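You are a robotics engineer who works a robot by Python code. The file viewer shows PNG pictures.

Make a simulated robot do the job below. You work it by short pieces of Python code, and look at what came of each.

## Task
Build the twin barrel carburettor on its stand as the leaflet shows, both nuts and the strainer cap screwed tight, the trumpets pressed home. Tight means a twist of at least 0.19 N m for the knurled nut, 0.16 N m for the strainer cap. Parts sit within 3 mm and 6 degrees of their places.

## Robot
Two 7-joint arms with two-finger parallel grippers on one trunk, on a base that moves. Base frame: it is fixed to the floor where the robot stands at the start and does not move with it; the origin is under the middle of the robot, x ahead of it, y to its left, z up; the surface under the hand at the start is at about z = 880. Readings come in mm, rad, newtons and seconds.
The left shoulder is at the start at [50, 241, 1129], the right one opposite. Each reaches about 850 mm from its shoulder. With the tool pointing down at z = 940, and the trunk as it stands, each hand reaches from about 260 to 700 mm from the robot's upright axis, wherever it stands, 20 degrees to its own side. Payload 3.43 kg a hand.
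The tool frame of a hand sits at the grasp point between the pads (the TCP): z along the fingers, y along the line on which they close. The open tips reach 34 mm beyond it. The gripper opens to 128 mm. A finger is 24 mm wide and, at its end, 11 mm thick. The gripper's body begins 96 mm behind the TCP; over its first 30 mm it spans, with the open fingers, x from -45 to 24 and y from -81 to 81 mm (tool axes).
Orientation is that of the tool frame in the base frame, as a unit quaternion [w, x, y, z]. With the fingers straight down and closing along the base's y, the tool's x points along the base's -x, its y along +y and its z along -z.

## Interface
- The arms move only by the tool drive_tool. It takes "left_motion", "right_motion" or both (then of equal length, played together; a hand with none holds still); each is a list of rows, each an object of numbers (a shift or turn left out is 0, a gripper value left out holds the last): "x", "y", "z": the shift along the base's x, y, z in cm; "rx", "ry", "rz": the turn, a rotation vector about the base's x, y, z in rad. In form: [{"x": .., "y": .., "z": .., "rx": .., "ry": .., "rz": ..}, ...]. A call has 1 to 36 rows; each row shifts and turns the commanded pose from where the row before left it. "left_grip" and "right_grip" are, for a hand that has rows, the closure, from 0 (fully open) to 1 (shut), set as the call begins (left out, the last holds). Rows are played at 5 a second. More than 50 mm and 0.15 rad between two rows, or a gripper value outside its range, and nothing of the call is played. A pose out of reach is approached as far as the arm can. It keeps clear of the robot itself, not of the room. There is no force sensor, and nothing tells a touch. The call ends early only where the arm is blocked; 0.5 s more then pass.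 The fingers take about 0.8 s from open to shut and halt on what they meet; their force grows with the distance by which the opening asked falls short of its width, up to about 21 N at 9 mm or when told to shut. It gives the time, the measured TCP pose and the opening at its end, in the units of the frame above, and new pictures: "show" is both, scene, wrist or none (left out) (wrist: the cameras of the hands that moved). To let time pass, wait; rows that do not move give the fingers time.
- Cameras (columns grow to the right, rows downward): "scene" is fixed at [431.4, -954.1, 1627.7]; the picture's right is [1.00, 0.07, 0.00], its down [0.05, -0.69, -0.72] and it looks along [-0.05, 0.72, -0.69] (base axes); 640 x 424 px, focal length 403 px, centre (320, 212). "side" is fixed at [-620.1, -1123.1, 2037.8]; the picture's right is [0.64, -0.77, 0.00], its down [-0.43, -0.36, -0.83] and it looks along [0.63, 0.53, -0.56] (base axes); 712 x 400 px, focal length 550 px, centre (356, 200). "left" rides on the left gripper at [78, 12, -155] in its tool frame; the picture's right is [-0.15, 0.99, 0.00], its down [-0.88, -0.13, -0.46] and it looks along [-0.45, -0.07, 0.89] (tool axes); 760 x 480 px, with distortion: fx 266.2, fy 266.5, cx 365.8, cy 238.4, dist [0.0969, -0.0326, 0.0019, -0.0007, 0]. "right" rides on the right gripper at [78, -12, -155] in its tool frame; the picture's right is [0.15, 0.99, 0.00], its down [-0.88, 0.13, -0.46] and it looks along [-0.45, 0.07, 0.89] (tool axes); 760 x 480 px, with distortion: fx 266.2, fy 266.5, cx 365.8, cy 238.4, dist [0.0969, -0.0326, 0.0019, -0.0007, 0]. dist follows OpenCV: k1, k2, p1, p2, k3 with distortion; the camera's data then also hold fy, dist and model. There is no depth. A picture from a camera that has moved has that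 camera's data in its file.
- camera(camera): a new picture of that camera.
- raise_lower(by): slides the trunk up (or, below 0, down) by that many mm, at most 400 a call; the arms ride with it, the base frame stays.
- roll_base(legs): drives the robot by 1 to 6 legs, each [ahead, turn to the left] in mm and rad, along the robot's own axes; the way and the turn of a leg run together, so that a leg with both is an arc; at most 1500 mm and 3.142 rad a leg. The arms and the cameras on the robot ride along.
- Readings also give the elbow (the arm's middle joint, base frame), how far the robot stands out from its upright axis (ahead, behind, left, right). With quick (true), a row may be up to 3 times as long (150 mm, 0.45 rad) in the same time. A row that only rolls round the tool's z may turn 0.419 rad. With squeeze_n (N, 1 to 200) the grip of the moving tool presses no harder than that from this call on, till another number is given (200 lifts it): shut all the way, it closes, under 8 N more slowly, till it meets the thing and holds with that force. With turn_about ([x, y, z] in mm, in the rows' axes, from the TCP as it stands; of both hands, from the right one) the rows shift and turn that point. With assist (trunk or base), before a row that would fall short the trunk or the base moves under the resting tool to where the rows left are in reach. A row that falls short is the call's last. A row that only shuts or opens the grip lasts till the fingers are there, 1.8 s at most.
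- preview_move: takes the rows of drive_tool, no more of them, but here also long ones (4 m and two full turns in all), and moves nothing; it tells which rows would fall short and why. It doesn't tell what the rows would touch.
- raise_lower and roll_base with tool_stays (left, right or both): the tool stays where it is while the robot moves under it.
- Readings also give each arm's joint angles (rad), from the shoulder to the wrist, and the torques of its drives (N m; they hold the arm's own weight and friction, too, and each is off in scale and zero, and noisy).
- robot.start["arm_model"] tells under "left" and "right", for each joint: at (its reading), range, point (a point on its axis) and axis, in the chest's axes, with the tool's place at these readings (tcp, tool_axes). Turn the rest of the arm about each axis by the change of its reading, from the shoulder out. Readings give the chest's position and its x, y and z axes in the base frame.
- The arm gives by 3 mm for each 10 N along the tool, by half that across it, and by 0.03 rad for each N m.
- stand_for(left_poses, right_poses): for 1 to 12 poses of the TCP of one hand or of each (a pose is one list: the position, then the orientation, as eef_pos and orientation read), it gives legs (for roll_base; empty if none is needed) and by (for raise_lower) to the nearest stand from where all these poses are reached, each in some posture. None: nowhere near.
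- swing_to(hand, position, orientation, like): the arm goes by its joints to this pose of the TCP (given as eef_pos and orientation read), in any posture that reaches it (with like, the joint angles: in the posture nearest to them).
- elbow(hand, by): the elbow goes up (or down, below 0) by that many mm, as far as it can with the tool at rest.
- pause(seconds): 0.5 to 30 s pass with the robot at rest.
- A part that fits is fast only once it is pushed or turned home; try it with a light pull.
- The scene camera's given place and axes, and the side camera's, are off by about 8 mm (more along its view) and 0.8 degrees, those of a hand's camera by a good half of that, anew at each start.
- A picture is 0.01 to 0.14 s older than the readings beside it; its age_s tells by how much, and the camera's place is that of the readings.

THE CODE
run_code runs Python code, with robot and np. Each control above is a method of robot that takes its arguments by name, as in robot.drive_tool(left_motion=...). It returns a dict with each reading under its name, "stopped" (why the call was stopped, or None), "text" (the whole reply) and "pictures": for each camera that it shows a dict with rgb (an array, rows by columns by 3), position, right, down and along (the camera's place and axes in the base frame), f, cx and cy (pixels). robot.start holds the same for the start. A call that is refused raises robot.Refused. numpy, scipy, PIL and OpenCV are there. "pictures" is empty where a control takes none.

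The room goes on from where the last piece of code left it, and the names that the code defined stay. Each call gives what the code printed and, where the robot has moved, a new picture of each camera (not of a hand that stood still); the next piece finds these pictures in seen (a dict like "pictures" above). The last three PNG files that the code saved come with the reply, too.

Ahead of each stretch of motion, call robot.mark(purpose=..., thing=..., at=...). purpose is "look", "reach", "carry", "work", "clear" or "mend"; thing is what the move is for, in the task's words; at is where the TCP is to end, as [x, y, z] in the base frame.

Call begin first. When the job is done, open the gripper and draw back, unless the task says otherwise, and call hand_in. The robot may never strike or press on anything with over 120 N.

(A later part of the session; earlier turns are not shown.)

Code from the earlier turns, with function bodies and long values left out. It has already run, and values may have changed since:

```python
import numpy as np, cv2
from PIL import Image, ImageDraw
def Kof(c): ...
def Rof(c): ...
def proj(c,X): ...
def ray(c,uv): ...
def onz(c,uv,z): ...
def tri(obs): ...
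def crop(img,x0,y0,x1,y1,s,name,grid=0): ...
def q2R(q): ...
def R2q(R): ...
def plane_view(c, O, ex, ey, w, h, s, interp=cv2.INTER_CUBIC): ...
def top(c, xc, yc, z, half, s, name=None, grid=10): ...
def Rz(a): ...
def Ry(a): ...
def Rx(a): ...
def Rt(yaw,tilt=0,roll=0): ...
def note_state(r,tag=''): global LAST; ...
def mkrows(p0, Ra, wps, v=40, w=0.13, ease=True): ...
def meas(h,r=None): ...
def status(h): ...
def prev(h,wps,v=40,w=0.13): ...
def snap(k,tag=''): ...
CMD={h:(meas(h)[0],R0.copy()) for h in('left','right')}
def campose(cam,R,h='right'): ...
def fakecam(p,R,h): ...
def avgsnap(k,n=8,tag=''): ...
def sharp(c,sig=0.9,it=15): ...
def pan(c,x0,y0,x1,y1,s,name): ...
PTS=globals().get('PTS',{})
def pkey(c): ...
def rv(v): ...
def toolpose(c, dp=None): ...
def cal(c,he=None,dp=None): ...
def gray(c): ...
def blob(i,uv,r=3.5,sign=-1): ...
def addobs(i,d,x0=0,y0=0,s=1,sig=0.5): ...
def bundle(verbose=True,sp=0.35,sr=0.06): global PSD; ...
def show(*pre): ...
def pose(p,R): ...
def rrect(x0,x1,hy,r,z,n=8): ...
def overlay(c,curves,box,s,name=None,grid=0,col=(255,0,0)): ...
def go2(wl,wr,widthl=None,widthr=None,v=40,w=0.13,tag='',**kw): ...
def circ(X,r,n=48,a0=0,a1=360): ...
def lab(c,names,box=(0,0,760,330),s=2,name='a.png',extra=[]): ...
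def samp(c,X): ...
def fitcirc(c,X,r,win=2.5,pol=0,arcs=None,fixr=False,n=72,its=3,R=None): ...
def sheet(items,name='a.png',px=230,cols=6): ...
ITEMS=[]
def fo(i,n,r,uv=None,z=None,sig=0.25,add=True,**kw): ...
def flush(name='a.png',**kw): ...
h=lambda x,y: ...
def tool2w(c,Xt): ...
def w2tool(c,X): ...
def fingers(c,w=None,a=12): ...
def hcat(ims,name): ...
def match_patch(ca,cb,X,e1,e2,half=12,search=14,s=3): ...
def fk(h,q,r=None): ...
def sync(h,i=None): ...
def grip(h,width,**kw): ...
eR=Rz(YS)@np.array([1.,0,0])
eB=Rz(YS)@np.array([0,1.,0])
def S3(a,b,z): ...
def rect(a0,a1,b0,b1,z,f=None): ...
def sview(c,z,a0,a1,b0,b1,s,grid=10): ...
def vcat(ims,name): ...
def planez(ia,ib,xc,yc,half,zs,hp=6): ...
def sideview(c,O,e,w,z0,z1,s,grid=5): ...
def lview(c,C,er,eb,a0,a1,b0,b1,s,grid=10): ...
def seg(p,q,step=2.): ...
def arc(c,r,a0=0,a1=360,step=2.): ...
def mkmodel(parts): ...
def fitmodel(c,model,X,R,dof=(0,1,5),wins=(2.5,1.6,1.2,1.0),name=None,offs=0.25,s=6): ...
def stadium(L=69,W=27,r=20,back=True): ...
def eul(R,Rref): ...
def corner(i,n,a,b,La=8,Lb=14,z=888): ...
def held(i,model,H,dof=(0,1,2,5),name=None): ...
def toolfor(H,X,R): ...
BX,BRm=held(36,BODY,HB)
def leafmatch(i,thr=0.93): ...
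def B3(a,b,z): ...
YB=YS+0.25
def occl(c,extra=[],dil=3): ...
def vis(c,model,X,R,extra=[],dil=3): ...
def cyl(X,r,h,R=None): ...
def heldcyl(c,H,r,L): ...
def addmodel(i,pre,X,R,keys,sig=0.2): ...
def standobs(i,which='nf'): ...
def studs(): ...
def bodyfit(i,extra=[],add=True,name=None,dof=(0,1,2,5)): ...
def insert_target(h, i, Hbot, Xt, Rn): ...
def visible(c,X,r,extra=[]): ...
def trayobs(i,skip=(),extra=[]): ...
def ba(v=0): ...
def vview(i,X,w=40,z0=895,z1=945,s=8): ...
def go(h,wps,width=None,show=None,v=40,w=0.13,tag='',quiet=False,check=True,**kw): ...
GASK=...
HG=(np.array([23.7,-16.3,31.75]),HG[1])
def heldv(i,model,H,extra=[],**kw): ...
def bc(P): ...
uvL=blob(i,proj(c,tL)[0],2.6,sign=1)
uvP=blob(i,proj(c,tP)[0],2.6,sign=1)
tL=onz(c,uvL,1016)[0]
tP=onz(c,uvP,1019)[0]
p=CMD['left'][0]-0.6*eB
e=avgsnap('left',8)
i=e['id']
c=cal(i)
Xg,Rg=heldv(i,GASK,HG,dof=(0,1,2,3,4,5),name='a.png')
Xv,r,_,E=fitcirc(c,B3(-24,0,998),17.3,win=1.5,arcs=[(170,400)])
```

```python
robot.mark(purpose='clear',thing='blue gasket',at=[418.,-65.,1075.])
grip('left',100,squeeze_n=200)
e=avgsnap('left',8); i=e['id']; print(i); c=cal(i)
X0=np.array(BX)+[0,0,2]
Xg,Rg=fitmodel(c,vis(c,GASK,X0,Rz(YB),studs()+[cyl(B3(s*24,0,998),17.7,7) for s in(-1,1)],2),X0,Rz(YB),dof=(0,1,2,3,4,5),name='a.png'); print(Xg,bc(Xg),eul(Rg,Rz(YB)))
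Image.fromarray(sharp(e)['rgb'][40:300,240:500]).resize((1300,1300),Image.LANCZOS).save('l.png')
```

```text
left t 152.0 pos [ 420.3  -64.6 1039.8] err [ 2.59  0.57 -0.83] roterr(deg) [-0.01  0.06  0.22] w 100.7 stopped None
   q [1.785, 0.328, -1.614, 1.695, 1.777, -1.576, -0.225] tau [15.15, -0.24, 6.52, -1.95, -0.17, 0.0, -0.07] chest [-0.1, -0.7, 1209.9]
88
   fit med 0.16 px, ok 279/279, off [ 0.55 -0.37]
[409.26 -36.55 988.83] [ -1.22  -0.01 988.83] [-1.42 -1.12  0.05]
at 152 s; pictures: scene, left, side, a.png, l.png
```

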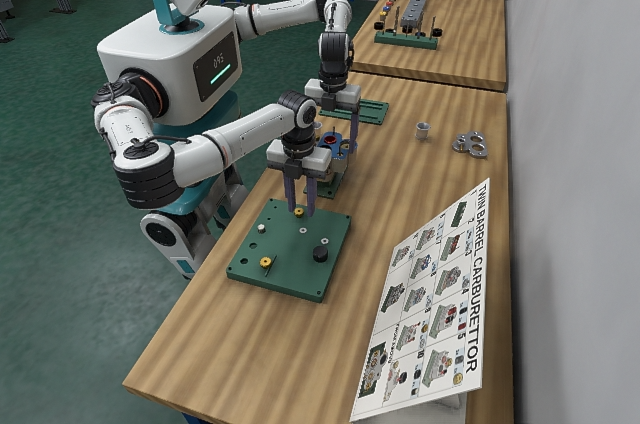

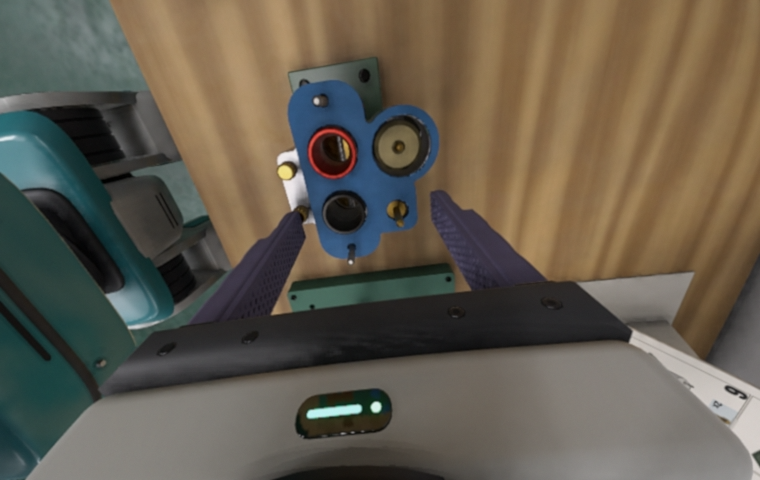

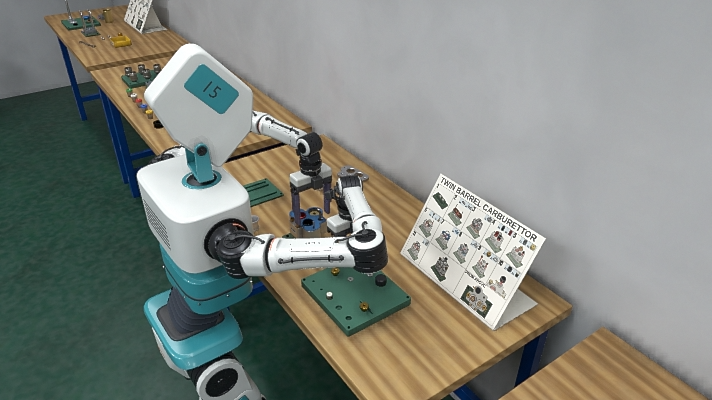

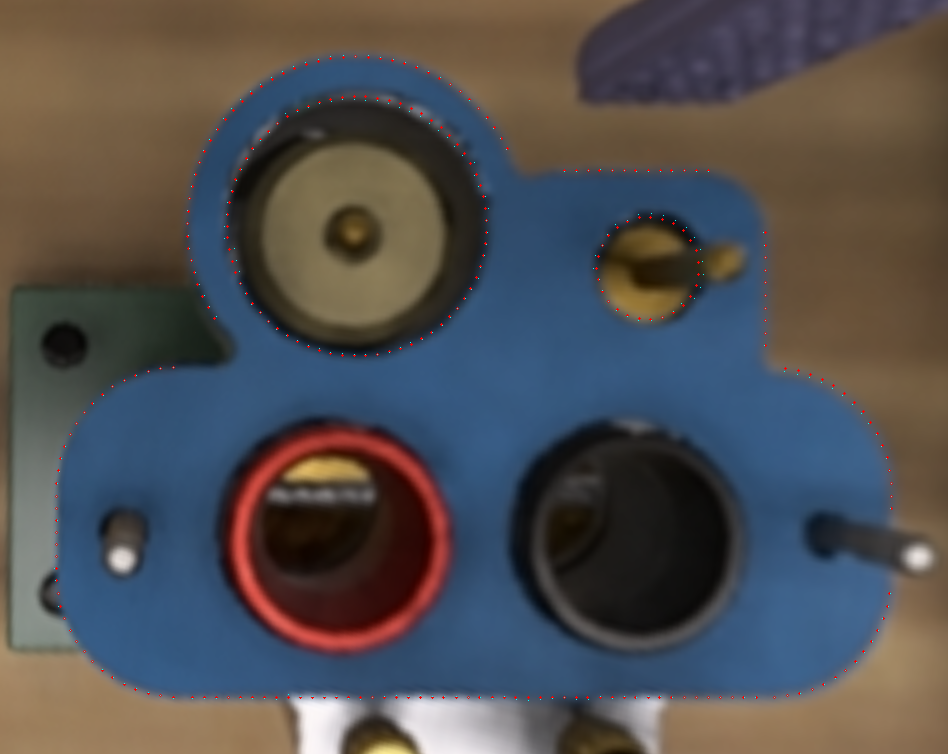

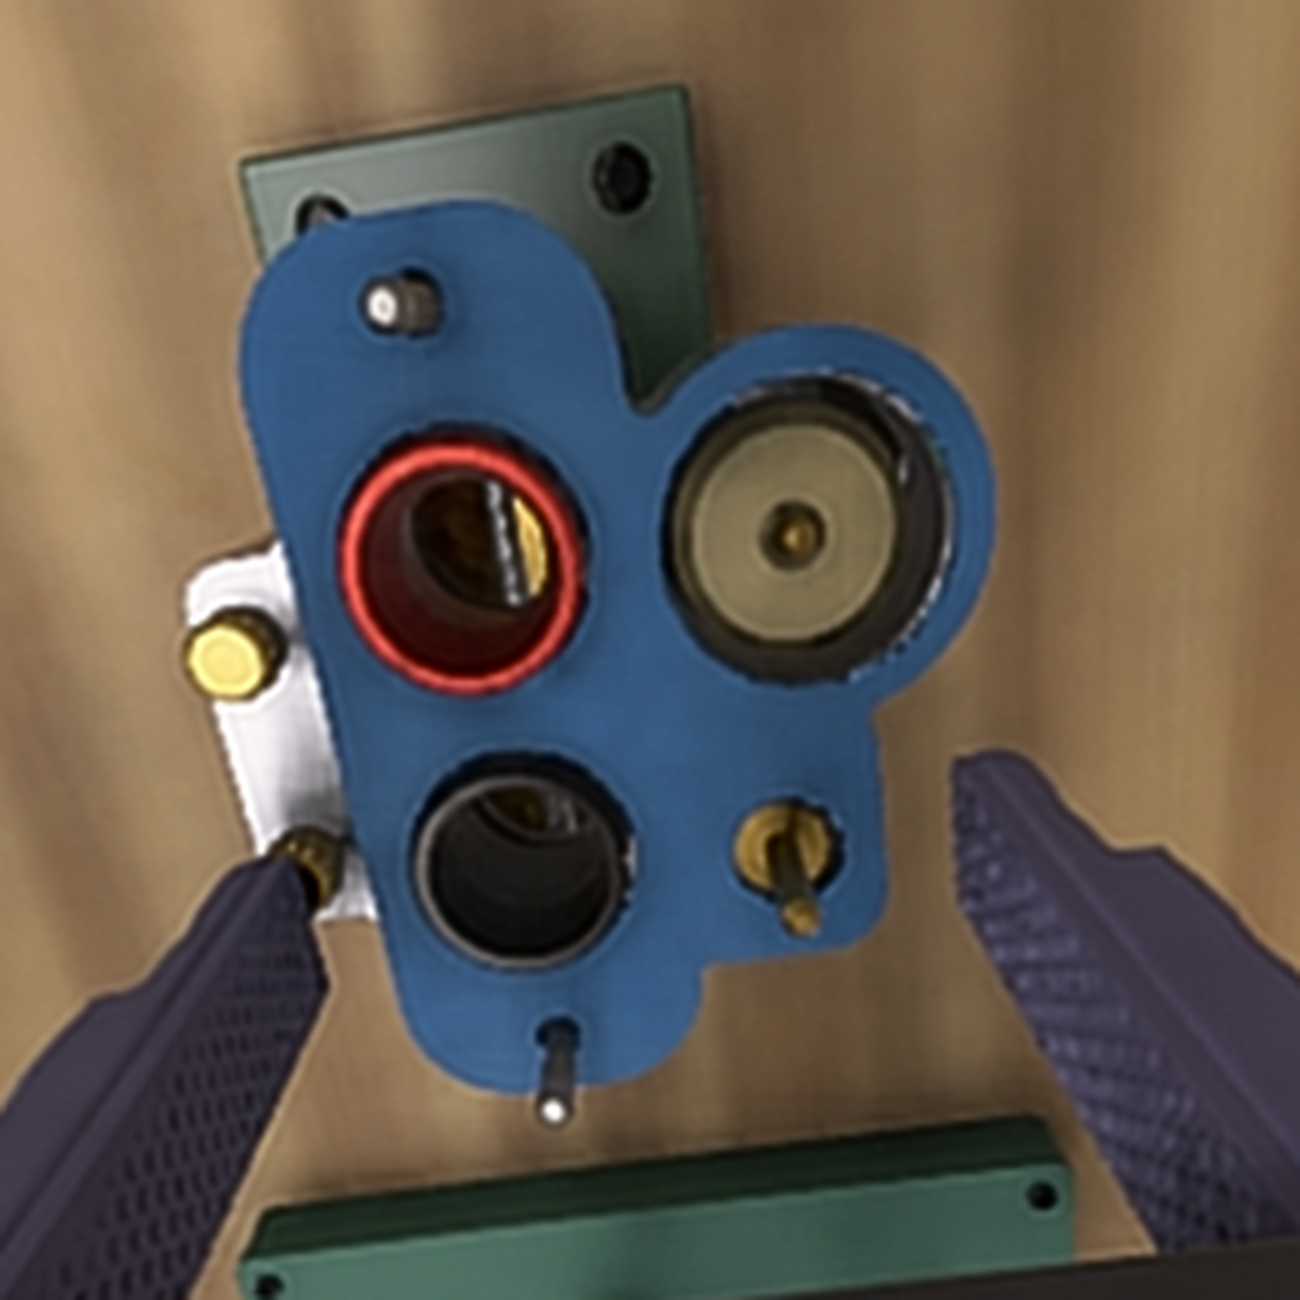

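```python
c=cal(88)
u1=blob(88,[240+383/5-.5,40+305/5-.5],2.8,1); u2=blob(88,[240+555/5-.5,40+1110/5-.5],2.6,1); u3=np.array([240+801/5-.5,40+917/5-.5])
for z in (1010,1013,1016,1019,1022,1025):
    print(z,bc(onz(c,u1,z)[0])[:2],bc(onz(c,u2,z)[0])[:2],bc(onz(c,u3,z)[0])[:2])
s=avgsnap('scene',12); cs=cal(s['id']); 
uv=proj(cs,B3(0,20,1000))[0]; print(uv)
x0,y0=int(uv[0])-32,int(uv[1])-32
overlay(sharp(cs),[B3(29,44,z)[None] for z in (991,1019,1029)]+[B3(s_*58,0,1016)[None] for s_ in (-1,1)],(x0,y0,x0+64,y0+64),16,'a.png',10)
for k in sorted(PTS):
    if k.startswith(('c0','c1','rod','pis')): print(k,PTS[k],PSD.get(k))
```

```text
1010 [-59.3   -1.07] [61.   -0.54] [31.52 43.92]
1013 [-59.21  -0.57] [59.21 -0.06] [30.19 43.72]
1016 [-59.13  -0.07] [57.42  0.43] [28.86 43.51]
1019 [-59.04   0.42] [55.63  0.92] [27.53 43.3 ]
1022 [-58.95   0.92] [53.83  1.41] [26.2 43.1]
1025 [-58.87   1.42] [52.04  1.9 ] [24.86 42.89]
[334.12 143.79]
c0_bL [882.63 124.87 888.8 ] [2.25 3.26 2.29]
c0_bR [888.17 172.87 888.8 ] [2.29 3.38 2.29]
c0_boss [827.5  132.25 909.09] [2.14 4.41 4.06]
c0_pu [845.26 184.18 888.8 ] [1.38 2.82 2.29]
c0_sL [879.32  92.1  888.8 ] [1.61 2.06 2.29]
c0_sR [892.27 209.08 888.8 ] [2.8  4.05 2.29]
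pis [ 231.12 -383.57  904.71] [0.3  0.34 0.61]
pis_t [ 231.27 -383.39  935.13] [0.87 0.62 1.42]
at 152 s; pictures: a.png
```

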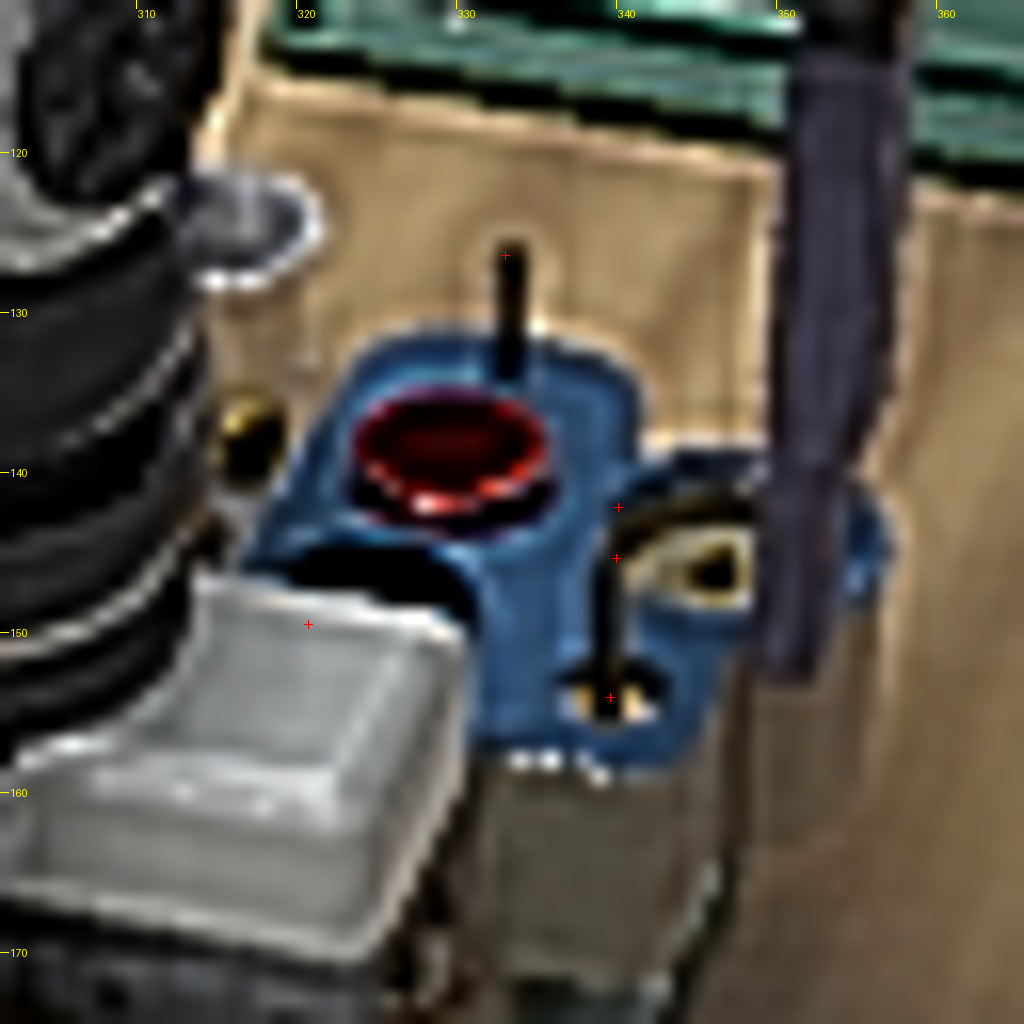

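```python
def P7(p,yaw): return [float(x) for x in p]+[float(x) for x in R2q(Rt(yaw))]
boss=np.array([827.5,132,0])
Lp=[P7(boss+[0,0,926],-252.4),P7(boss+[0,0,990],-252.4)]
Lq=[P7(B3(-19.5,51,1040),-80.5),P7(B3(-19.5,51,1085),-80.5)]
Lt=[P7([361.8,176.6,930],-104),P7([713,189,930],-104),P7(B3(-24,0,1060),-104),P7(B3(24,0,1060),-104)]
Rp=[P7([358.9,-280.7,940],-104),P7([414.5,-313,940],-104),P7([345,-230,942],-104),P7([284.6,-396,942],-104),P7([257,-287,945],-104),P7([405,-361,945],-104),P7(B3(-58,0,1045),-104),P7(B3(-58,0,1045),20),P7(B3(58,0,1045),-104),P7(B3(-19.5,51,1055),-104)]
for n,kw in dict(cover=dict(left_poses=Lp),coverplace=dict(left_poses=Lp+Lq),all=dict(left_poses=Lp+Lq+Lt,right_poses=Rp),rest=dict(left_poses=Lq+Lt,right_poses=Rp),right=dict(right_poses=Rp)).items():
    try:
        r=robot.stand_for(**kw); print(n,r['text'])
    except Exception as ex: print(n,ex)
print(LAST['text'])
```

```text
cover legs: [[0.0, -1.571], [-225.0, 0.0], [0.0, 0.524]]
by: 0.0
coverplace legs: [[0.0, -1.571], [-150.0, 0.0], [0.0, 0.524]]
by: 0.0
all legs: None
by: None
rest legs: [[0.0, 1.107], [167.7, 0.0], [0.0, -1.107]]
by: 0.0
right legs: [[0.0, 1.107], [167.7, 0.0], [0.0, -1.107]]
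by: 0.0
taken
at 152 s; pictures: scene, side
```

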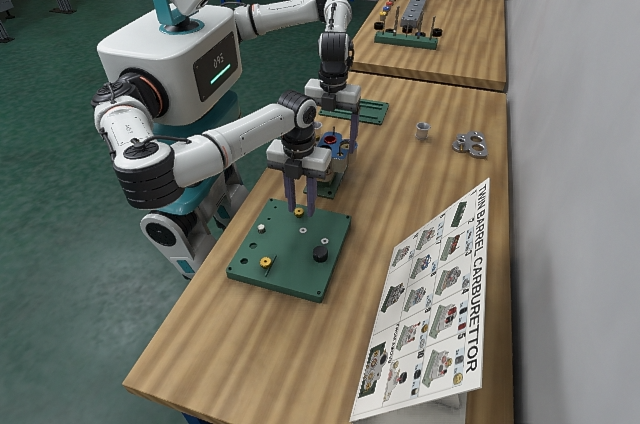

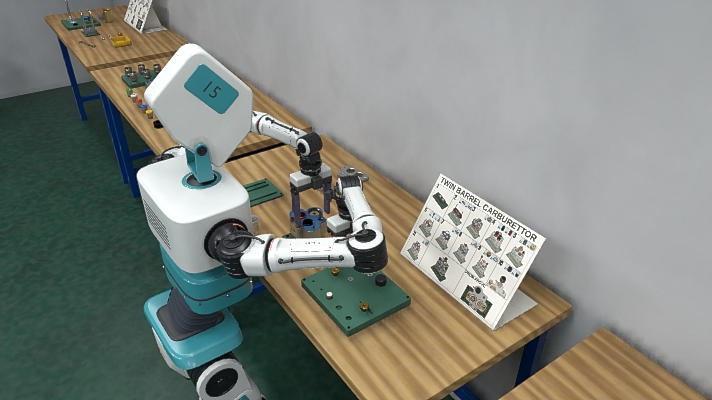

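```python
print([k for k in LAST.keys()])
BASE=(0,0,-13.3)
def hypT(base):
    dR=Rz(BASE[2]-base[2])
    return lambda p,R:(dR@(np.array(p,float)-[base[0],base[1],0])+[BASE[0],BASE[1],0],dR@R)
def hyp(h,wps,base,park=None):
    T=hypT(base); w=[T(p,Rt(y)) for p,y in wps]
    rows,_,_=mkrows(*CMD[h],w,4000,1.6); a={h+'_motion':rows}
    if park is not None:
        o='left' if h=='right' else 'right'; ro,_,_=mkrows(*CMD[o],[(park,None)],4000,3); z=dict(x=0.)
        a={h+'_motion':[z]+rows,o+'_motion':ro+[z]*len(rows)}
    t=robot.preview_move(**a)['text']; return t.split('\n')[0][:420]
for base in [(61,-26,-33),(75,-30,-33),(90,-32,-28),(110,-32,-22),(50,-25,-42)]:
    print(base,'L:',hyp('left',[([500,0,1090],-130),([650,80,1050],-190),(boss+[-10,0,1000],-252.4),(boss+[0,0,926],-252.4),(boss+[0,0,990],-252.4),([650,80,1090],-170),(B3(-19.5,51,1090),-80.5),(B3(-19.5,51,1040),-80.5)],base))
```

```text
['stopped', 'text', 't', 'left_eef_pos', 'left_orientation', 'left_grip_width', 'left_joint angles', 'left_joint torques', 'left_elbow', 'right_eef_pos', 'right_orientation', 'right_grip_width', 'right_joint angles', 'right_joint torques', 'right_elbow', "left joints allow a turn about the tool's z of", 'trunk travel left (down, up)', 'robot x, y, heading', 'stands out', 'chest position', 'chest axes', 'pictures', 'taken']
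(61, -26, -33) L: left hand would fall short: row 3, 4, 5, 6 (row 3: joint 7 at its end (1 is at the shoulder); short by 100.0 mm and 0.593 rad; another posture of the arm reaches the last pose; with assist the robot looks for a place from which the rows are in reach)
(75, -30, -33) L: left hand would fall short: row 3, 4, 5, 6 (row 3: joint 7 at its end (1 is at the shoulder); short by 96.0 mm and 0.576 rad; another posture of the arm reaches the last pose; with assist the robot looks for a place from which the rows are in reach)
(90, -32, -28) L: left hand would fall short: row 3, 4, 5, 6 (row 3: joint 7 at its end (1 is at the shoulder); short by 94.0 mm and 0.559 rad; another posture of the arm reaches the last pose; with assist the robot looks for a place from which the rows are in reach)
(110, -32, -22) L: left hand would fall short: row 3, 4, 5, 6 (row 3: joint 7 at its end (1 is at the shoulder); short by 91.0 mm and 0.541 rad; another posture of the arm reaches the last pose; with assist the robot looks for a place from which the rows are in reach)
(50, -25, -42) L: left hand would fall short: row 3, 4, 5, 6 (row 3: joint 7 at its end (1 is at the shoulder); short by 101.0 mm and 0.611 rad; another posture of the arm reaches the last pose; with assist the robot looks for a place from which the rows are in reach)
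at 152 s; pictures: scene, side
```

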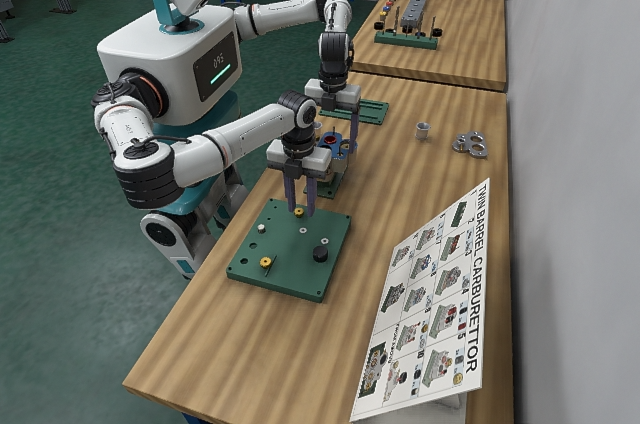

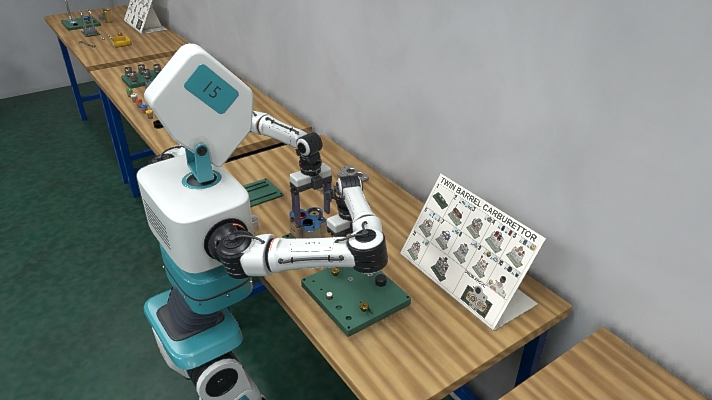

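```python
print(LAST["left joints allow a turn about the tool's z of"],LAST['stands out'],LAST['robot x, y, heading'],LAST['left_elbow'],LAST['right_elbow'])
print([j['range'] for j in robot.start['arm_model']['left']['joints']] if 'joints' in robot.start['arm_model']['left'] else robot.start['arm_model']['left'])
for base in [(61,-26,-33),(75,-30,-33),(90,-32,-28),(110,-32,-22),(50,-25,-42)]:
  for yp in (-260.5,-245):
    yk=yp+188.1
    print(base,yp,'L:',hyp('left',[([500,0,1090],-90),(boss+[-10,0,1000],yk),(boss+[0,0,926],yk),(boss+[0,0,990],yk),([700,80,1090],-130),([560,20,1090],-190),(B3(-19.5,51,1090),yp),(B3(-19.5,51,1040),yp)],base))
```

```text
[2.793, -3.316] [492.0, 280.0, 376.0, 517.0] [-4.3, -2.5, -0.232] [409.1, 234.3, 1268.1] [159.8, -502.8, 1254.4]
{'at': [2.30436, 0.60388, -1.45927, 1.67988, 2.28202, -1.97938, 1.26536], 'range': [[-1.15192, 2.96706], [-0.40143, 2.56563], [-2.56563, 2.56563], [0.03491, 2.51327], [-2.86234, 2.86234], [-2.00713, 2.00713], [-3.00197, 3.00197]], 'point': [[50.0, 176.7, 0.0], [50.0, 241.1, 0.0], [106.9, 294.0, 51.2], [246.4, 400.8, 180.0], [285.8, 326.3, 230.2], [342.2, 147.8, 311.3], [342.1, 147.8, 256.3]], 'axis': [[0.0, -1.0, 0.0], [-0.6695, 0.0, 0.7428], [-0.6114, -0.5679, -0.5511], [0.7123, -0.0916, -0.6959], [-0.2761, 0.875, -0.3977], [-0.9538, -0.3004, 0.0012], [0.001, 0.0008, 1.0]], 'slides': [False, False, False, False, False, False, False], 'tcp': [341.9, 147.7, 75.3], 'tool_axes': [[-1.0, 0.0003, 0.001], [0.0003, 1.0, -0.0008], [-0.001, -0.0008, -1.0]]}
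(61, -26, -33) -260.5 L: every row is in reach
(61, -26, -33) -245 L: every row is in reach
(75, -30, -33) -260.5 L: every row is in reach
(75, -30, -33) -245 L: every row is in reach
(90, -32, -28) -260.5 L: every row is in reach
(90, -32, -28) -245 L: every row is in reach
(110, -32, -22) -260.5 L: every row is in reach
(110, -32, -22) -245 L: every row is in reach
(50, -25, -42) -260.5 L: every row is in reach
(50, -25, -42) -245 L: every row is in reach
at 152 s; pictures: scene, side
```

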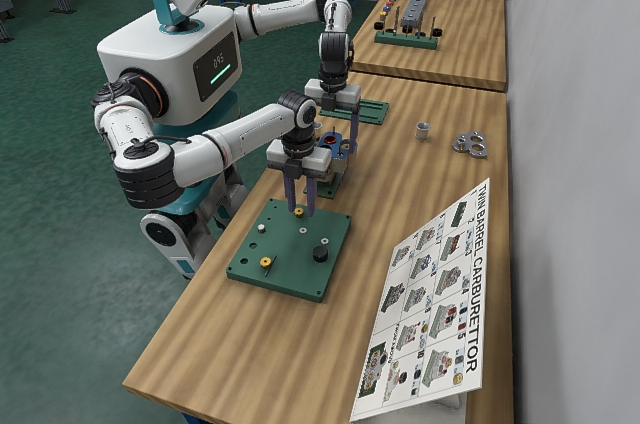

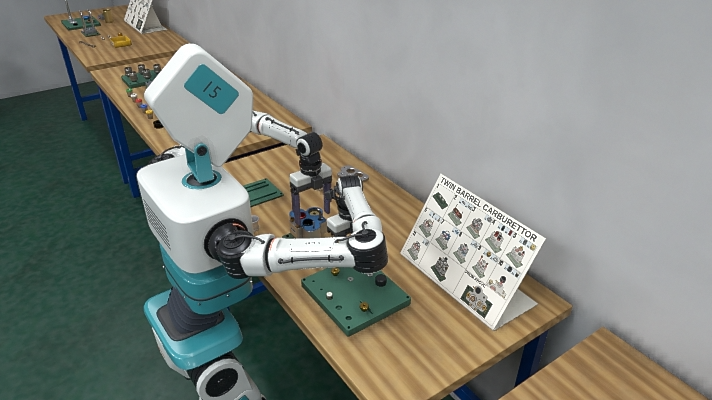

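```python
BASE=(-4.3,-2.5,-13.3)
RW=[([358.9,-280.7,1000],-104),([358.9,-280.7,940],-104),([358.9,-280.7,1080],-104),(B3(-58,0,1080),-104),(B3(-58,0,1040),-104),(B3(-58,0,1040),-20),(B3(-19.5,51,1080),-104),([257,-287,1050],-104),([257,-287,945],-104),([284,-396,942],-104)]
for base in [(-4.3,-2.5,-13.3),(25,-12,-13),(40,-12,-10),(40,-12,-5),(60,-26,-5),(60,-26,0),(70,-30,8),(110,-32,-22),(130,-35,-14)]:
    print(base,'R:',hyp('right',RW,base,park=[450,300,1100])[:200])
    print('     L:',hyp('left',[([500,100,1090],-90),([713,189,990],-90),([713,189,925],-90),([500,100,1090],-90),([361.8,176.6,990],-90),([361.8,176.6,925],-90),([400,100,1090],-90),(B3(24,0,1090),-90),(B3(24,0,1040),-90)],base)[:200])
```

```text
(-4.3, -2.5, -13.3) R: every row is in reach
     L: every row is in reach
(25, -12, -13) R: every row is in reach
     L: every row is in reach
(40, -12, -10) R: right hand would fall short: row 9, 10, 11 (row 9: joint 4 at its end (1 is at the shoulder); short by 11.0 mm and 0.0 rad; another posture of the arm reaches the last pose; with assist the robot look
     L: every row is in reach
(40, -12, -5) R: right hand would fall short: row 9, 10, 11 (row 9: joint 4 at its end (1 is at the shoulder); short by 47.0 mm and 0.0 rad; another posture of the arm reaches the last pose; with assist the robot look
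     L: every row is in reach
(60, -26, -5) R: right hand would fall short: row 9, 10, 11 (row 9: joint 4 at its end (1 is at the shoulder); short by 71.0 mm and 0.0 rad; another posture of the arm reaches the last pose; with assist the robot look
     L: every row is in reach
(60, -26, 0) R: right hand would fall short: row 9, 10, 11 (row 9: joint 4 at its end (1 is at the shoulder); short by 99.0 mm and 0.0 rad; the last pose is in reach with the trunk moved by -100.0 mm; with assist the
     L: every row is in reach
(70, -30, 8) R: right hand would fall short: row 2, 3, 4, 9, 10, 11 (row 2: joint 4 at its end (1 is at the shoulder); short by 30.0 mm and 0.052 rad; the last pose is in reach with the trunk moved by -200.0 mm; with
     L: left hand would fall short: row 2, 3 (row 2: the arm is stretched; short by 19.0 mm and 0.0 rad; another posture of the arm reaches the last pose; with assist the robot looks for a place from which th
(110, -32, -22) R: right hand would fall short: row 9, 10, 11 (row 9: joint 4 at its end (1 is at the shoulder); short by 42.0 mm and 0.0 rad; another posture of the arm reaches the last pose; with assist the robot look
     L: left hand would fall short: row 5, 6, 7, 8 (row 5: joint 4 at its end (1 is at the shoulder); short by 125.0 mm and 0.0 rad; another posture of the arm reaches the last pose; with assist the robot loo
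(130, -35, -14) R: right hand would fall short: row 9, 10, 11 (row 9: joint 4 at its end (1 is at the shoulder); short by 106.0 mm and 0.0 rad; the last pose is in reach with the trunk moved by -150.0 mm; with assist th
     L: left hand would fall short: row 5, 6, 7 (row 5: joint 4 at its end (1 is at the shoulder); short by 111.0 mm and 0.0 rad; another posture of the arm reaches the last pose; with assist the robot looks
at 152 s; pictures: scene, side
```

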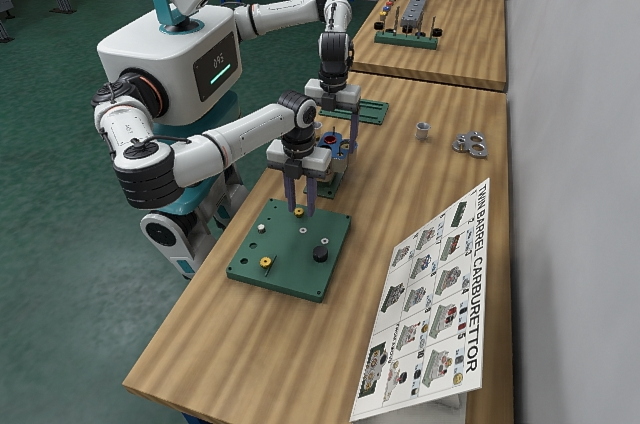

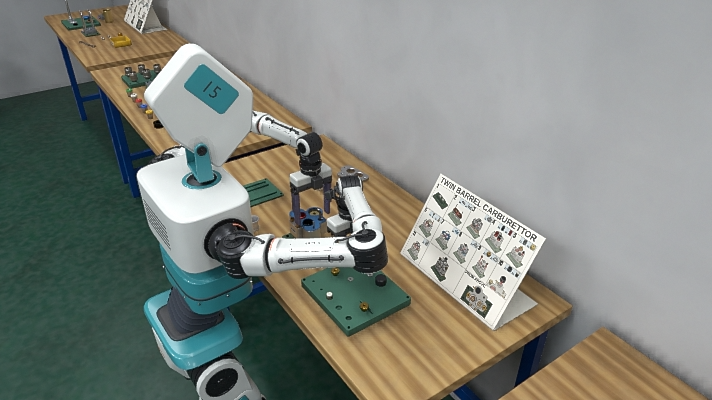

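```python
def arcend(d,t,b=None):
    b=b or BASE; h0=np.radians(b[2]); L=d if abs(t)<1e-6 else 2*d/t*np.sin(t/2)
    return (b[0]+L*np.cos(h0+t/2),b[1]+L*np.sin(h0+t/2),b[2]+np.degrees(t))
for d,t in [(110,0),(120,0),(130,0),(80,-0.15),(90,-0.15),(100,-0.15),(60,-0.25),(70,-0.25),(80,-0.25),(40,-0.35),(55,-0.35),(70,-0.35),(0,-0.6)]:
    base=arcend(d,t); sh=np.array(base[:2])+(Rz(base[2])@[50,241,0])[:2]
    print(d,t,np.round(base,1),round(np.linalg.norm(sh-boss[:2])),hyp('left',[([500,0,1090],-90),(boss+[-10,0,1000],-72.4),(boss+[0,0,926],-72.4),(boss+[0,0,990],-72.4)],base)[:130])
```

```text
110 0 [102.7 -27.8 -13.3] 624 left hand would fall short: row 3, 4 (row 3: the arm is stretched; short by 70.0 mm and 0.0 rad; no clear posture reaches the last
120 0 [112.5 -30.1 -13.3] 614 every row is in reach
130 0 [122.2 -32.4 -13.3] 604 every row is in reach
80 -0.15 [ 71.9 -26.7 -21.9] 621 left hand would fall short: row 3, 4 (row 3: the arm is stretched; short by 37.0 mm and 0.0 rad; no clear posture reaches the last
90 -0.15 [ 81.4 -29.7 -21.9] 611 every row is in reach
100 -0.15 [ 90.9 -32.7 -21.9] 602 every row is in reach
60 -0.25 [ 51.8 -23.4 -27.6] 621 left hand would fall short: row 3, 4 (row 3: the arm is stretched; short by 44.0 mm and 0.0 rad; no clear posture reaches the last
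70 -0.25 [ 61.1 -26.9 -27.6] 611 every row is in reach
80 -0.25 [ 70.5 -30.4 -27.6] 602 every row is in reach
40 -0.35 [ 32.2 -18.3 -33.4] 621 left hand would fall short: row 3, 4 (row 3: the arm is stretched; short by 47.0 mm and 0.0 rad; no clear posture reaches the last
55 -0.35 [ 45.9 -24.2 -33.4] 608 every row is in reach
70 -0.35 [ 59.7 -30.1 -33.4] 594 every row is in reach
0 -0.6 [ -4.3  -2.5 -47.7] 620 left hand would fall short: row 3, 4 (row 3: the arm is stretched; short by 25.0 mm and 0.0 rad; no clear posture reaches the last
at 152 s; pictures: scene, side
```

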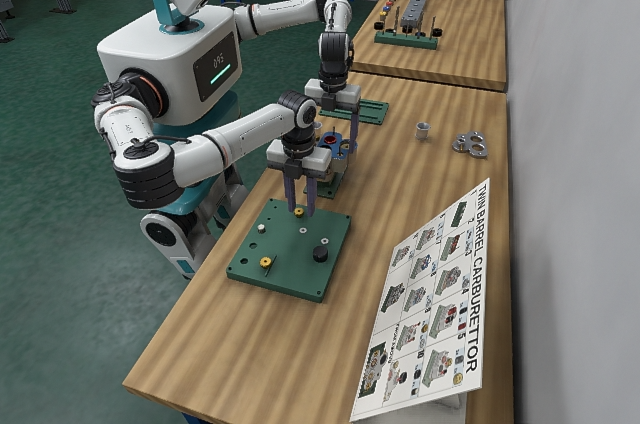

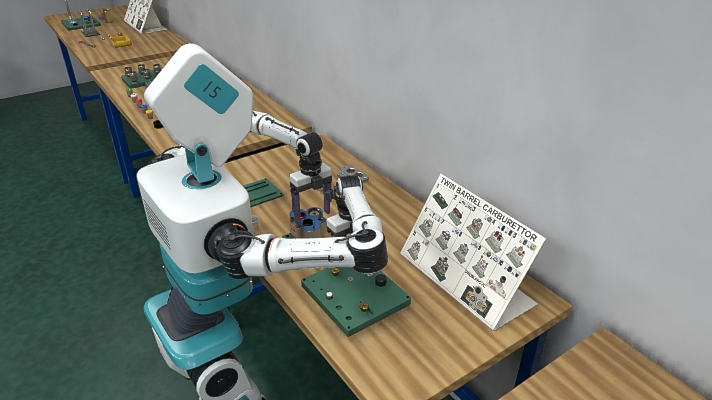

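```python
sd=avgsnap('side',6); cd=cal(sd['id']); cs=cal(avgsnap('scene',6)['id'])
def rb(x,y,z): return np.array([BASE[0],BASE[1],0])+Rz(BASE[2])@np.array([x,y,z],float)
edge=lambda z,dx=0:np.array([[223+0.258*y+dx,y,z] for y in np.linspace(-500,500,21)])
box=lambda x0,x1,w,z:np.array([rb(x0,-w,z),rb(x1,-w,z),rb(x1,w,z),rb(x0,w,z),rb(x0,-w,z)])
cv=[edge(880),edge(840),box(-45,133,135,965),box(-100,60,150,860),np.array([rb(0,0,z) for z in (0,1200)])]
a=overlay(cd,cv,(110,150,350,400),4); b=overlay(cs,cv,(90,90,310,340),4)
im=Image.new('RGB',(a.width+b.width,1000)); im.paste(a,(0,0)); im.paste(b,(a.width,0)); im.save('a.png')
c=cal(88); overlay(c,cv,(0,0,300,380),3,'b.png')
```

```text
at 152 s; pictures: a.png, b.png
```

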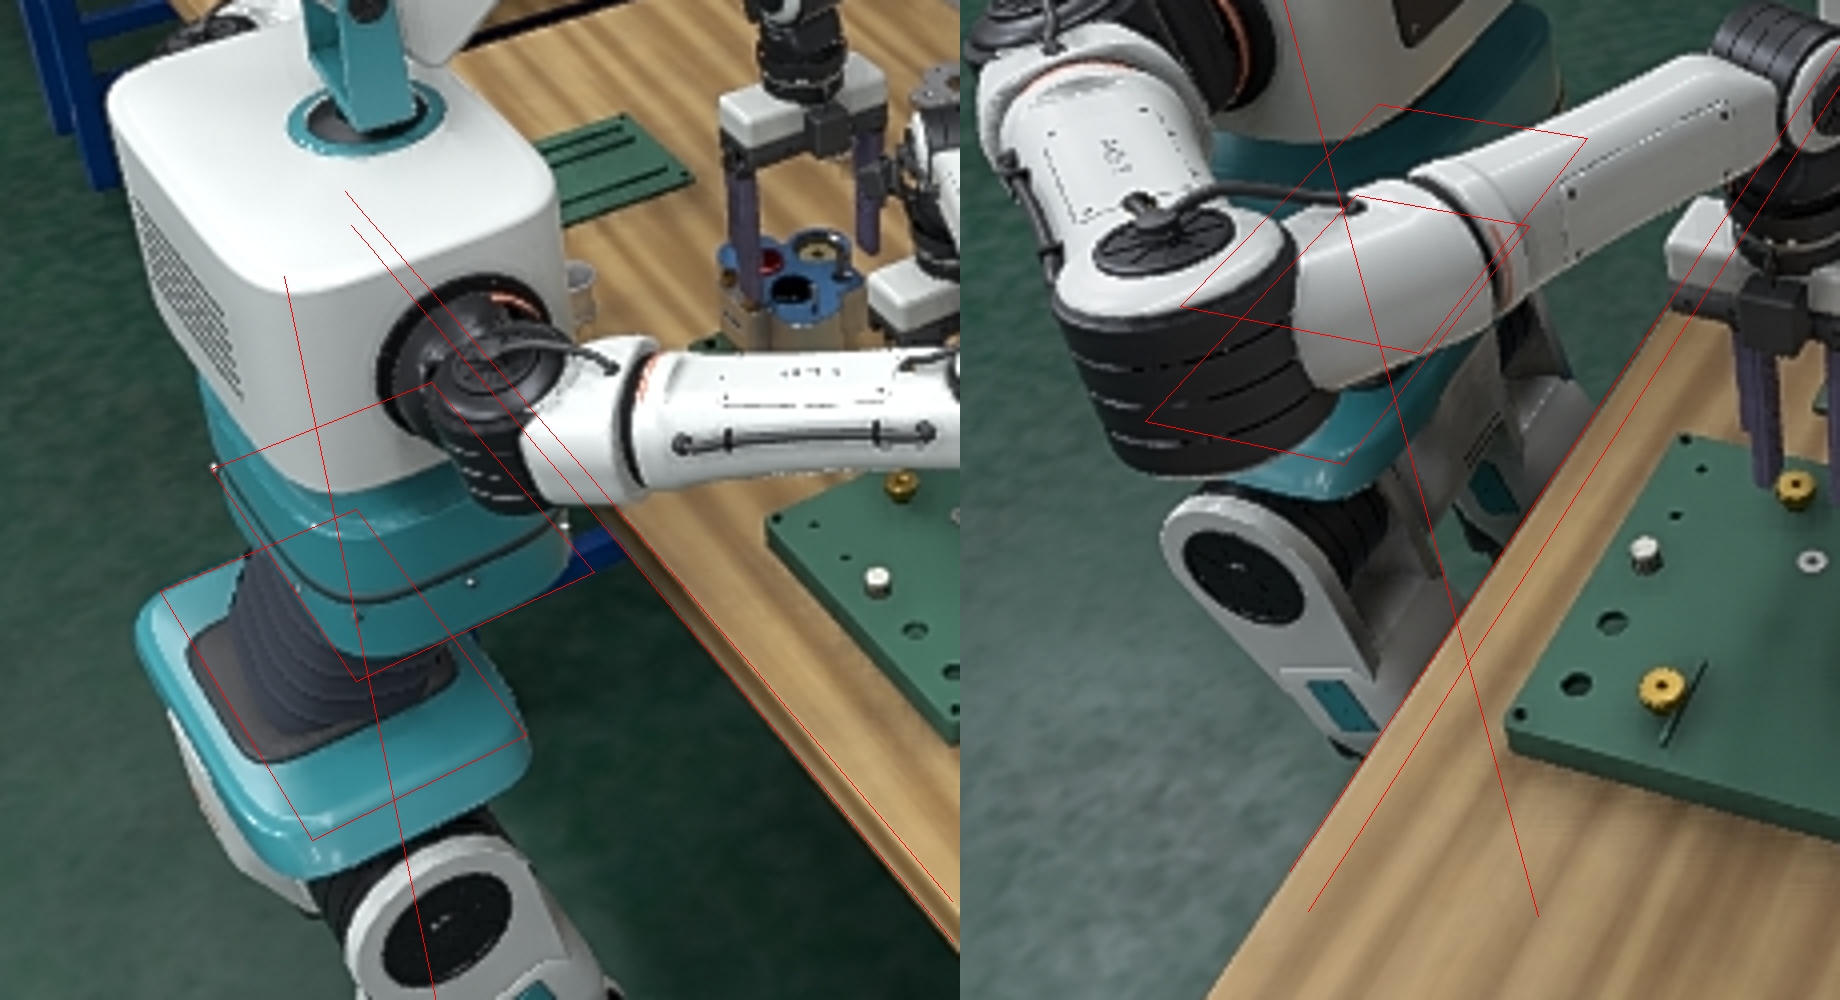

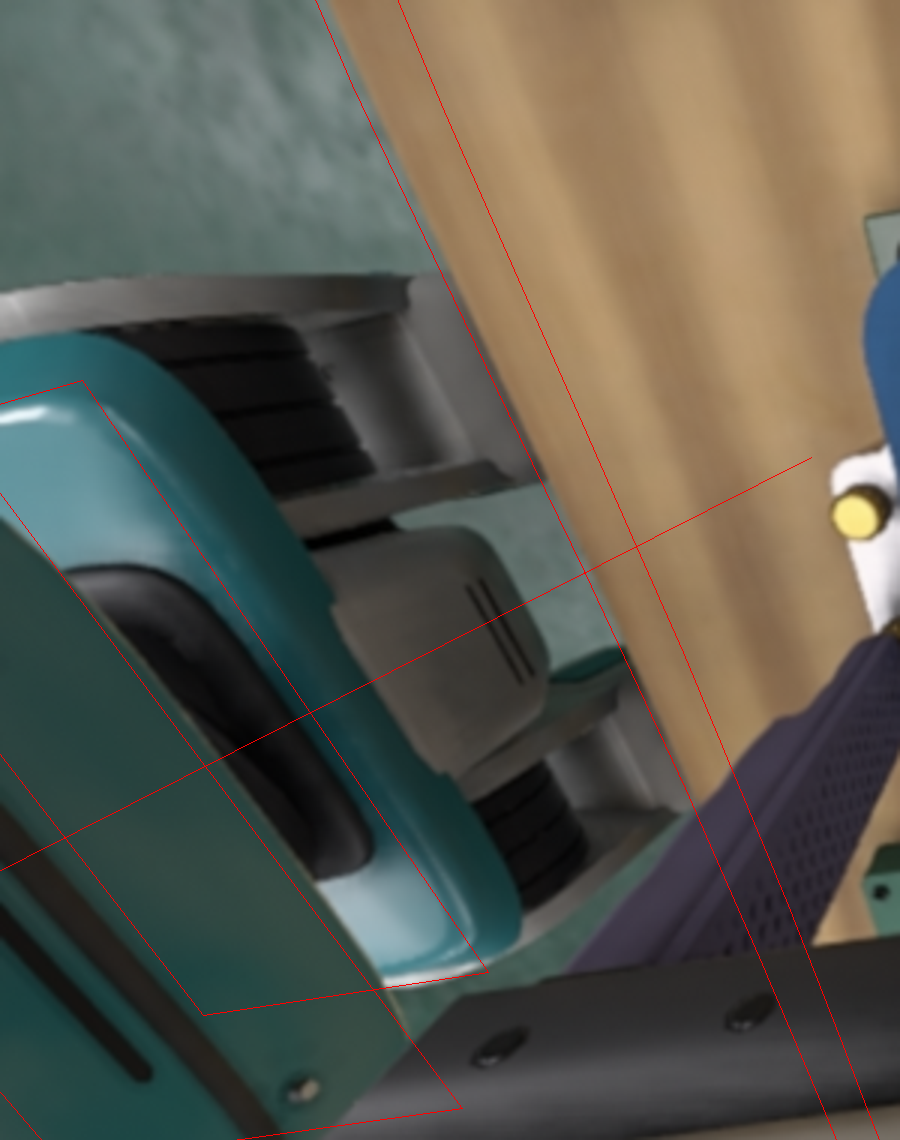

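```python
sync('left'); p=CMD['left'][0]
go('left',[(p+[0,0,30],None,30)],quiet=True)
robot.mark(purpose='reach',thing='cover',at=[827.,132.,926.])
go('left',[([460,-38,1082],Rt(-100),45),([590,48,1065],Rt(-82),45),([655,85,1040],Rt(-72.4),42)],width=50)
e=avgsnap('left',6); print(e['id']); iA=e['id']
r=robot.roll_base(legs=[[75,-0.35]],tool_stays='both'); note_state(r); print(r['text'][:1500]); status('left'); status('right')
```

```text
left t 154.7 pos [ 652.8   85.4 1039.7] err [-2.2  0.4 -0.3] roterr(deg) [-0.16 -0.02 -0.35] w 50.5 stopped None
   q [1.723, 0.414, -1.665, 0.869, 1.702, -1.634, -0.583] tau [19.4, -0.64, 4.71, -1.09, -0.22, 0.08, -0.05] chest [0.0, -0.3, 1210.2]
92
t: 160.2
left_eef_pos: [653.7, 86.0, 1040.6]
left_orientation: [0.001, 0.593, 0.805, 0.0]
left_grip_width: 50.5
left_joint angles: [1.827, 1.166, -1.691, 1.658, 1.682, -1.676, -0.248]
left_joint torques: [12.15, -3.27, 6.51, -1.33, -0.15, 0.03, -0.06]
left_elbow: [481.4, 328.2, 1240.9]
right_eef_pos: [359.1, -278.1, 1006.5]
right_orientation: [0.002, 0.793, 0.609, -0.002]
right_grip_width: 36.0
right_joint angles: [1.77, 0.466, -1.682, 1.932, -1.415, 1.492, -0.386]
right_joint torques: [12.43, 0.45, 6.32, -1.52, 0.12, -0.09, -0.02]
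right_elbow: [163.6, -501.1, 1265.8]
trunk travel left (down, up): [-380.0, 21.0]
robot x, y, heading: [55.9, -24.1, -0.531]
stands out: [520.0, 280.0, 580.0, 420.0]
chest position: [59.4, -23.5, 1210.0]
chest axes: [[0.8639, -0.5037, 0.0], [0.5037, 0.8639, 0.0], [0.0, 0.0, 1.0]]
stopped in leg 1: the robot was blocked (the scanner: something stands in the base's way); the commanded pose is now the measured one
left t 160.2 pos [ 653.7   86.  1040.6] err [-1.3  1.   0.6] roterr(deg) [-0.07 -0.09 -0.35] w 50.5 stopped stopped in leg 1: the robot was blocked (the scanner: something stands in the base's way); the commanded pose is now the measured one
   q [1.827, 1.166, -1.691, 1.658, 1.682, -1.676, -0.248] tau [12.15, -3.27, 6.51, -1.33, -0.15, 0.03, -0.06] chest [59.4, -23.5, 1210.0]
right t 160.2 pos [ 359.1 -278.1 1006.5] err [0.28 2.78 1.5 ] roterr(deg) [-0.32  0.04 -0.2 ] w 36.0 stopped stopped in leg 1: the robot was blocked (the scanner: something stands in the base's way); the commanded pose is now the measured one
   q [1.77, 0.466, -1.682, 1.932, -1.415, 1.492, -0.386] tau [12.43, 0.45, 6.32, -1.52, 0.12, -0.09, -0.02] chest [59.4, -23.5, 1210.0]
at 160 s; pictures: scene, left, side
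```

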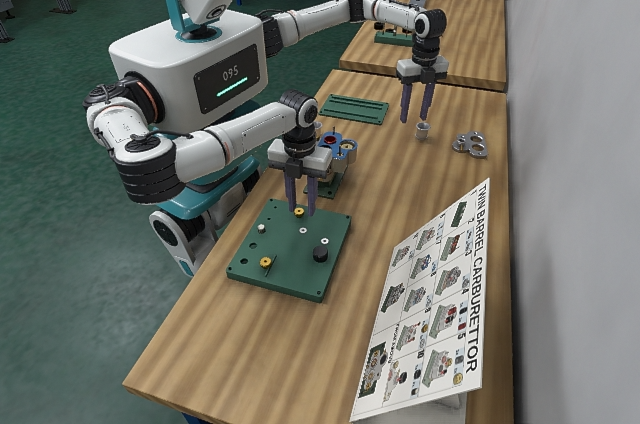

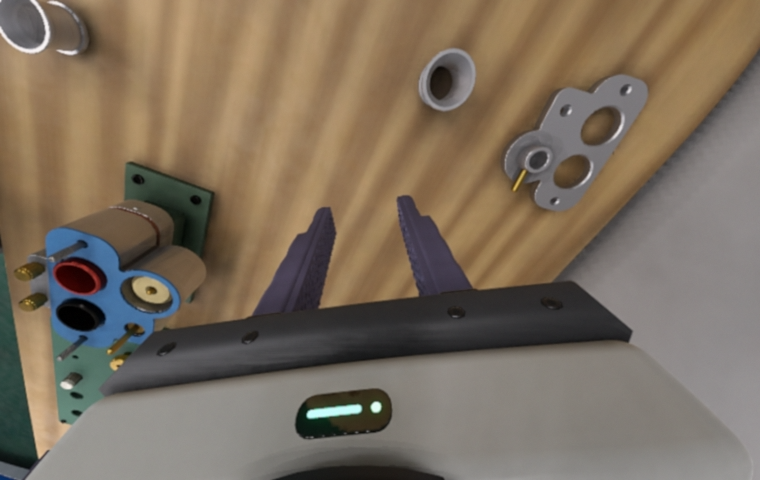

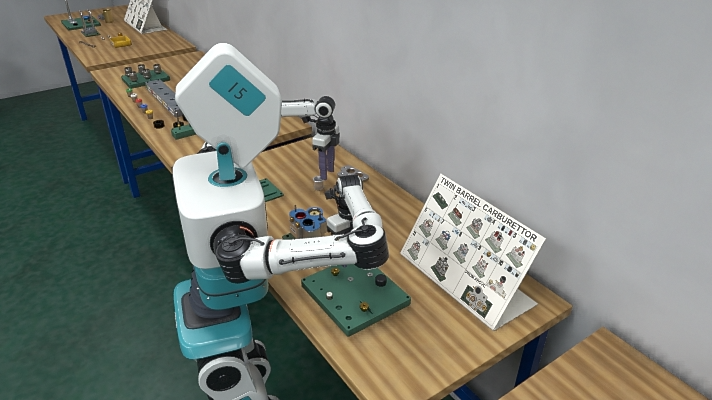

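```python
BASE=(55.9,-24.1,-30.4)
sync('left'); sync('right')
e=avgsnap('left',10); iB=e['id']; print(iB); c=cal(iB)
Image.fromarray(sharp(e)['rgb'][55:225,490:660]).resize((1190,1190),Image.LANCZOS).save('l.png')
top(sharp(c),865,150,889,85,7,'a.png')
print(GASK[0].shape, np.unique(GASK[2]))
```

```text
94
(433, 3) [0 1]
at 160 s; pictures: l.png, a.png
```

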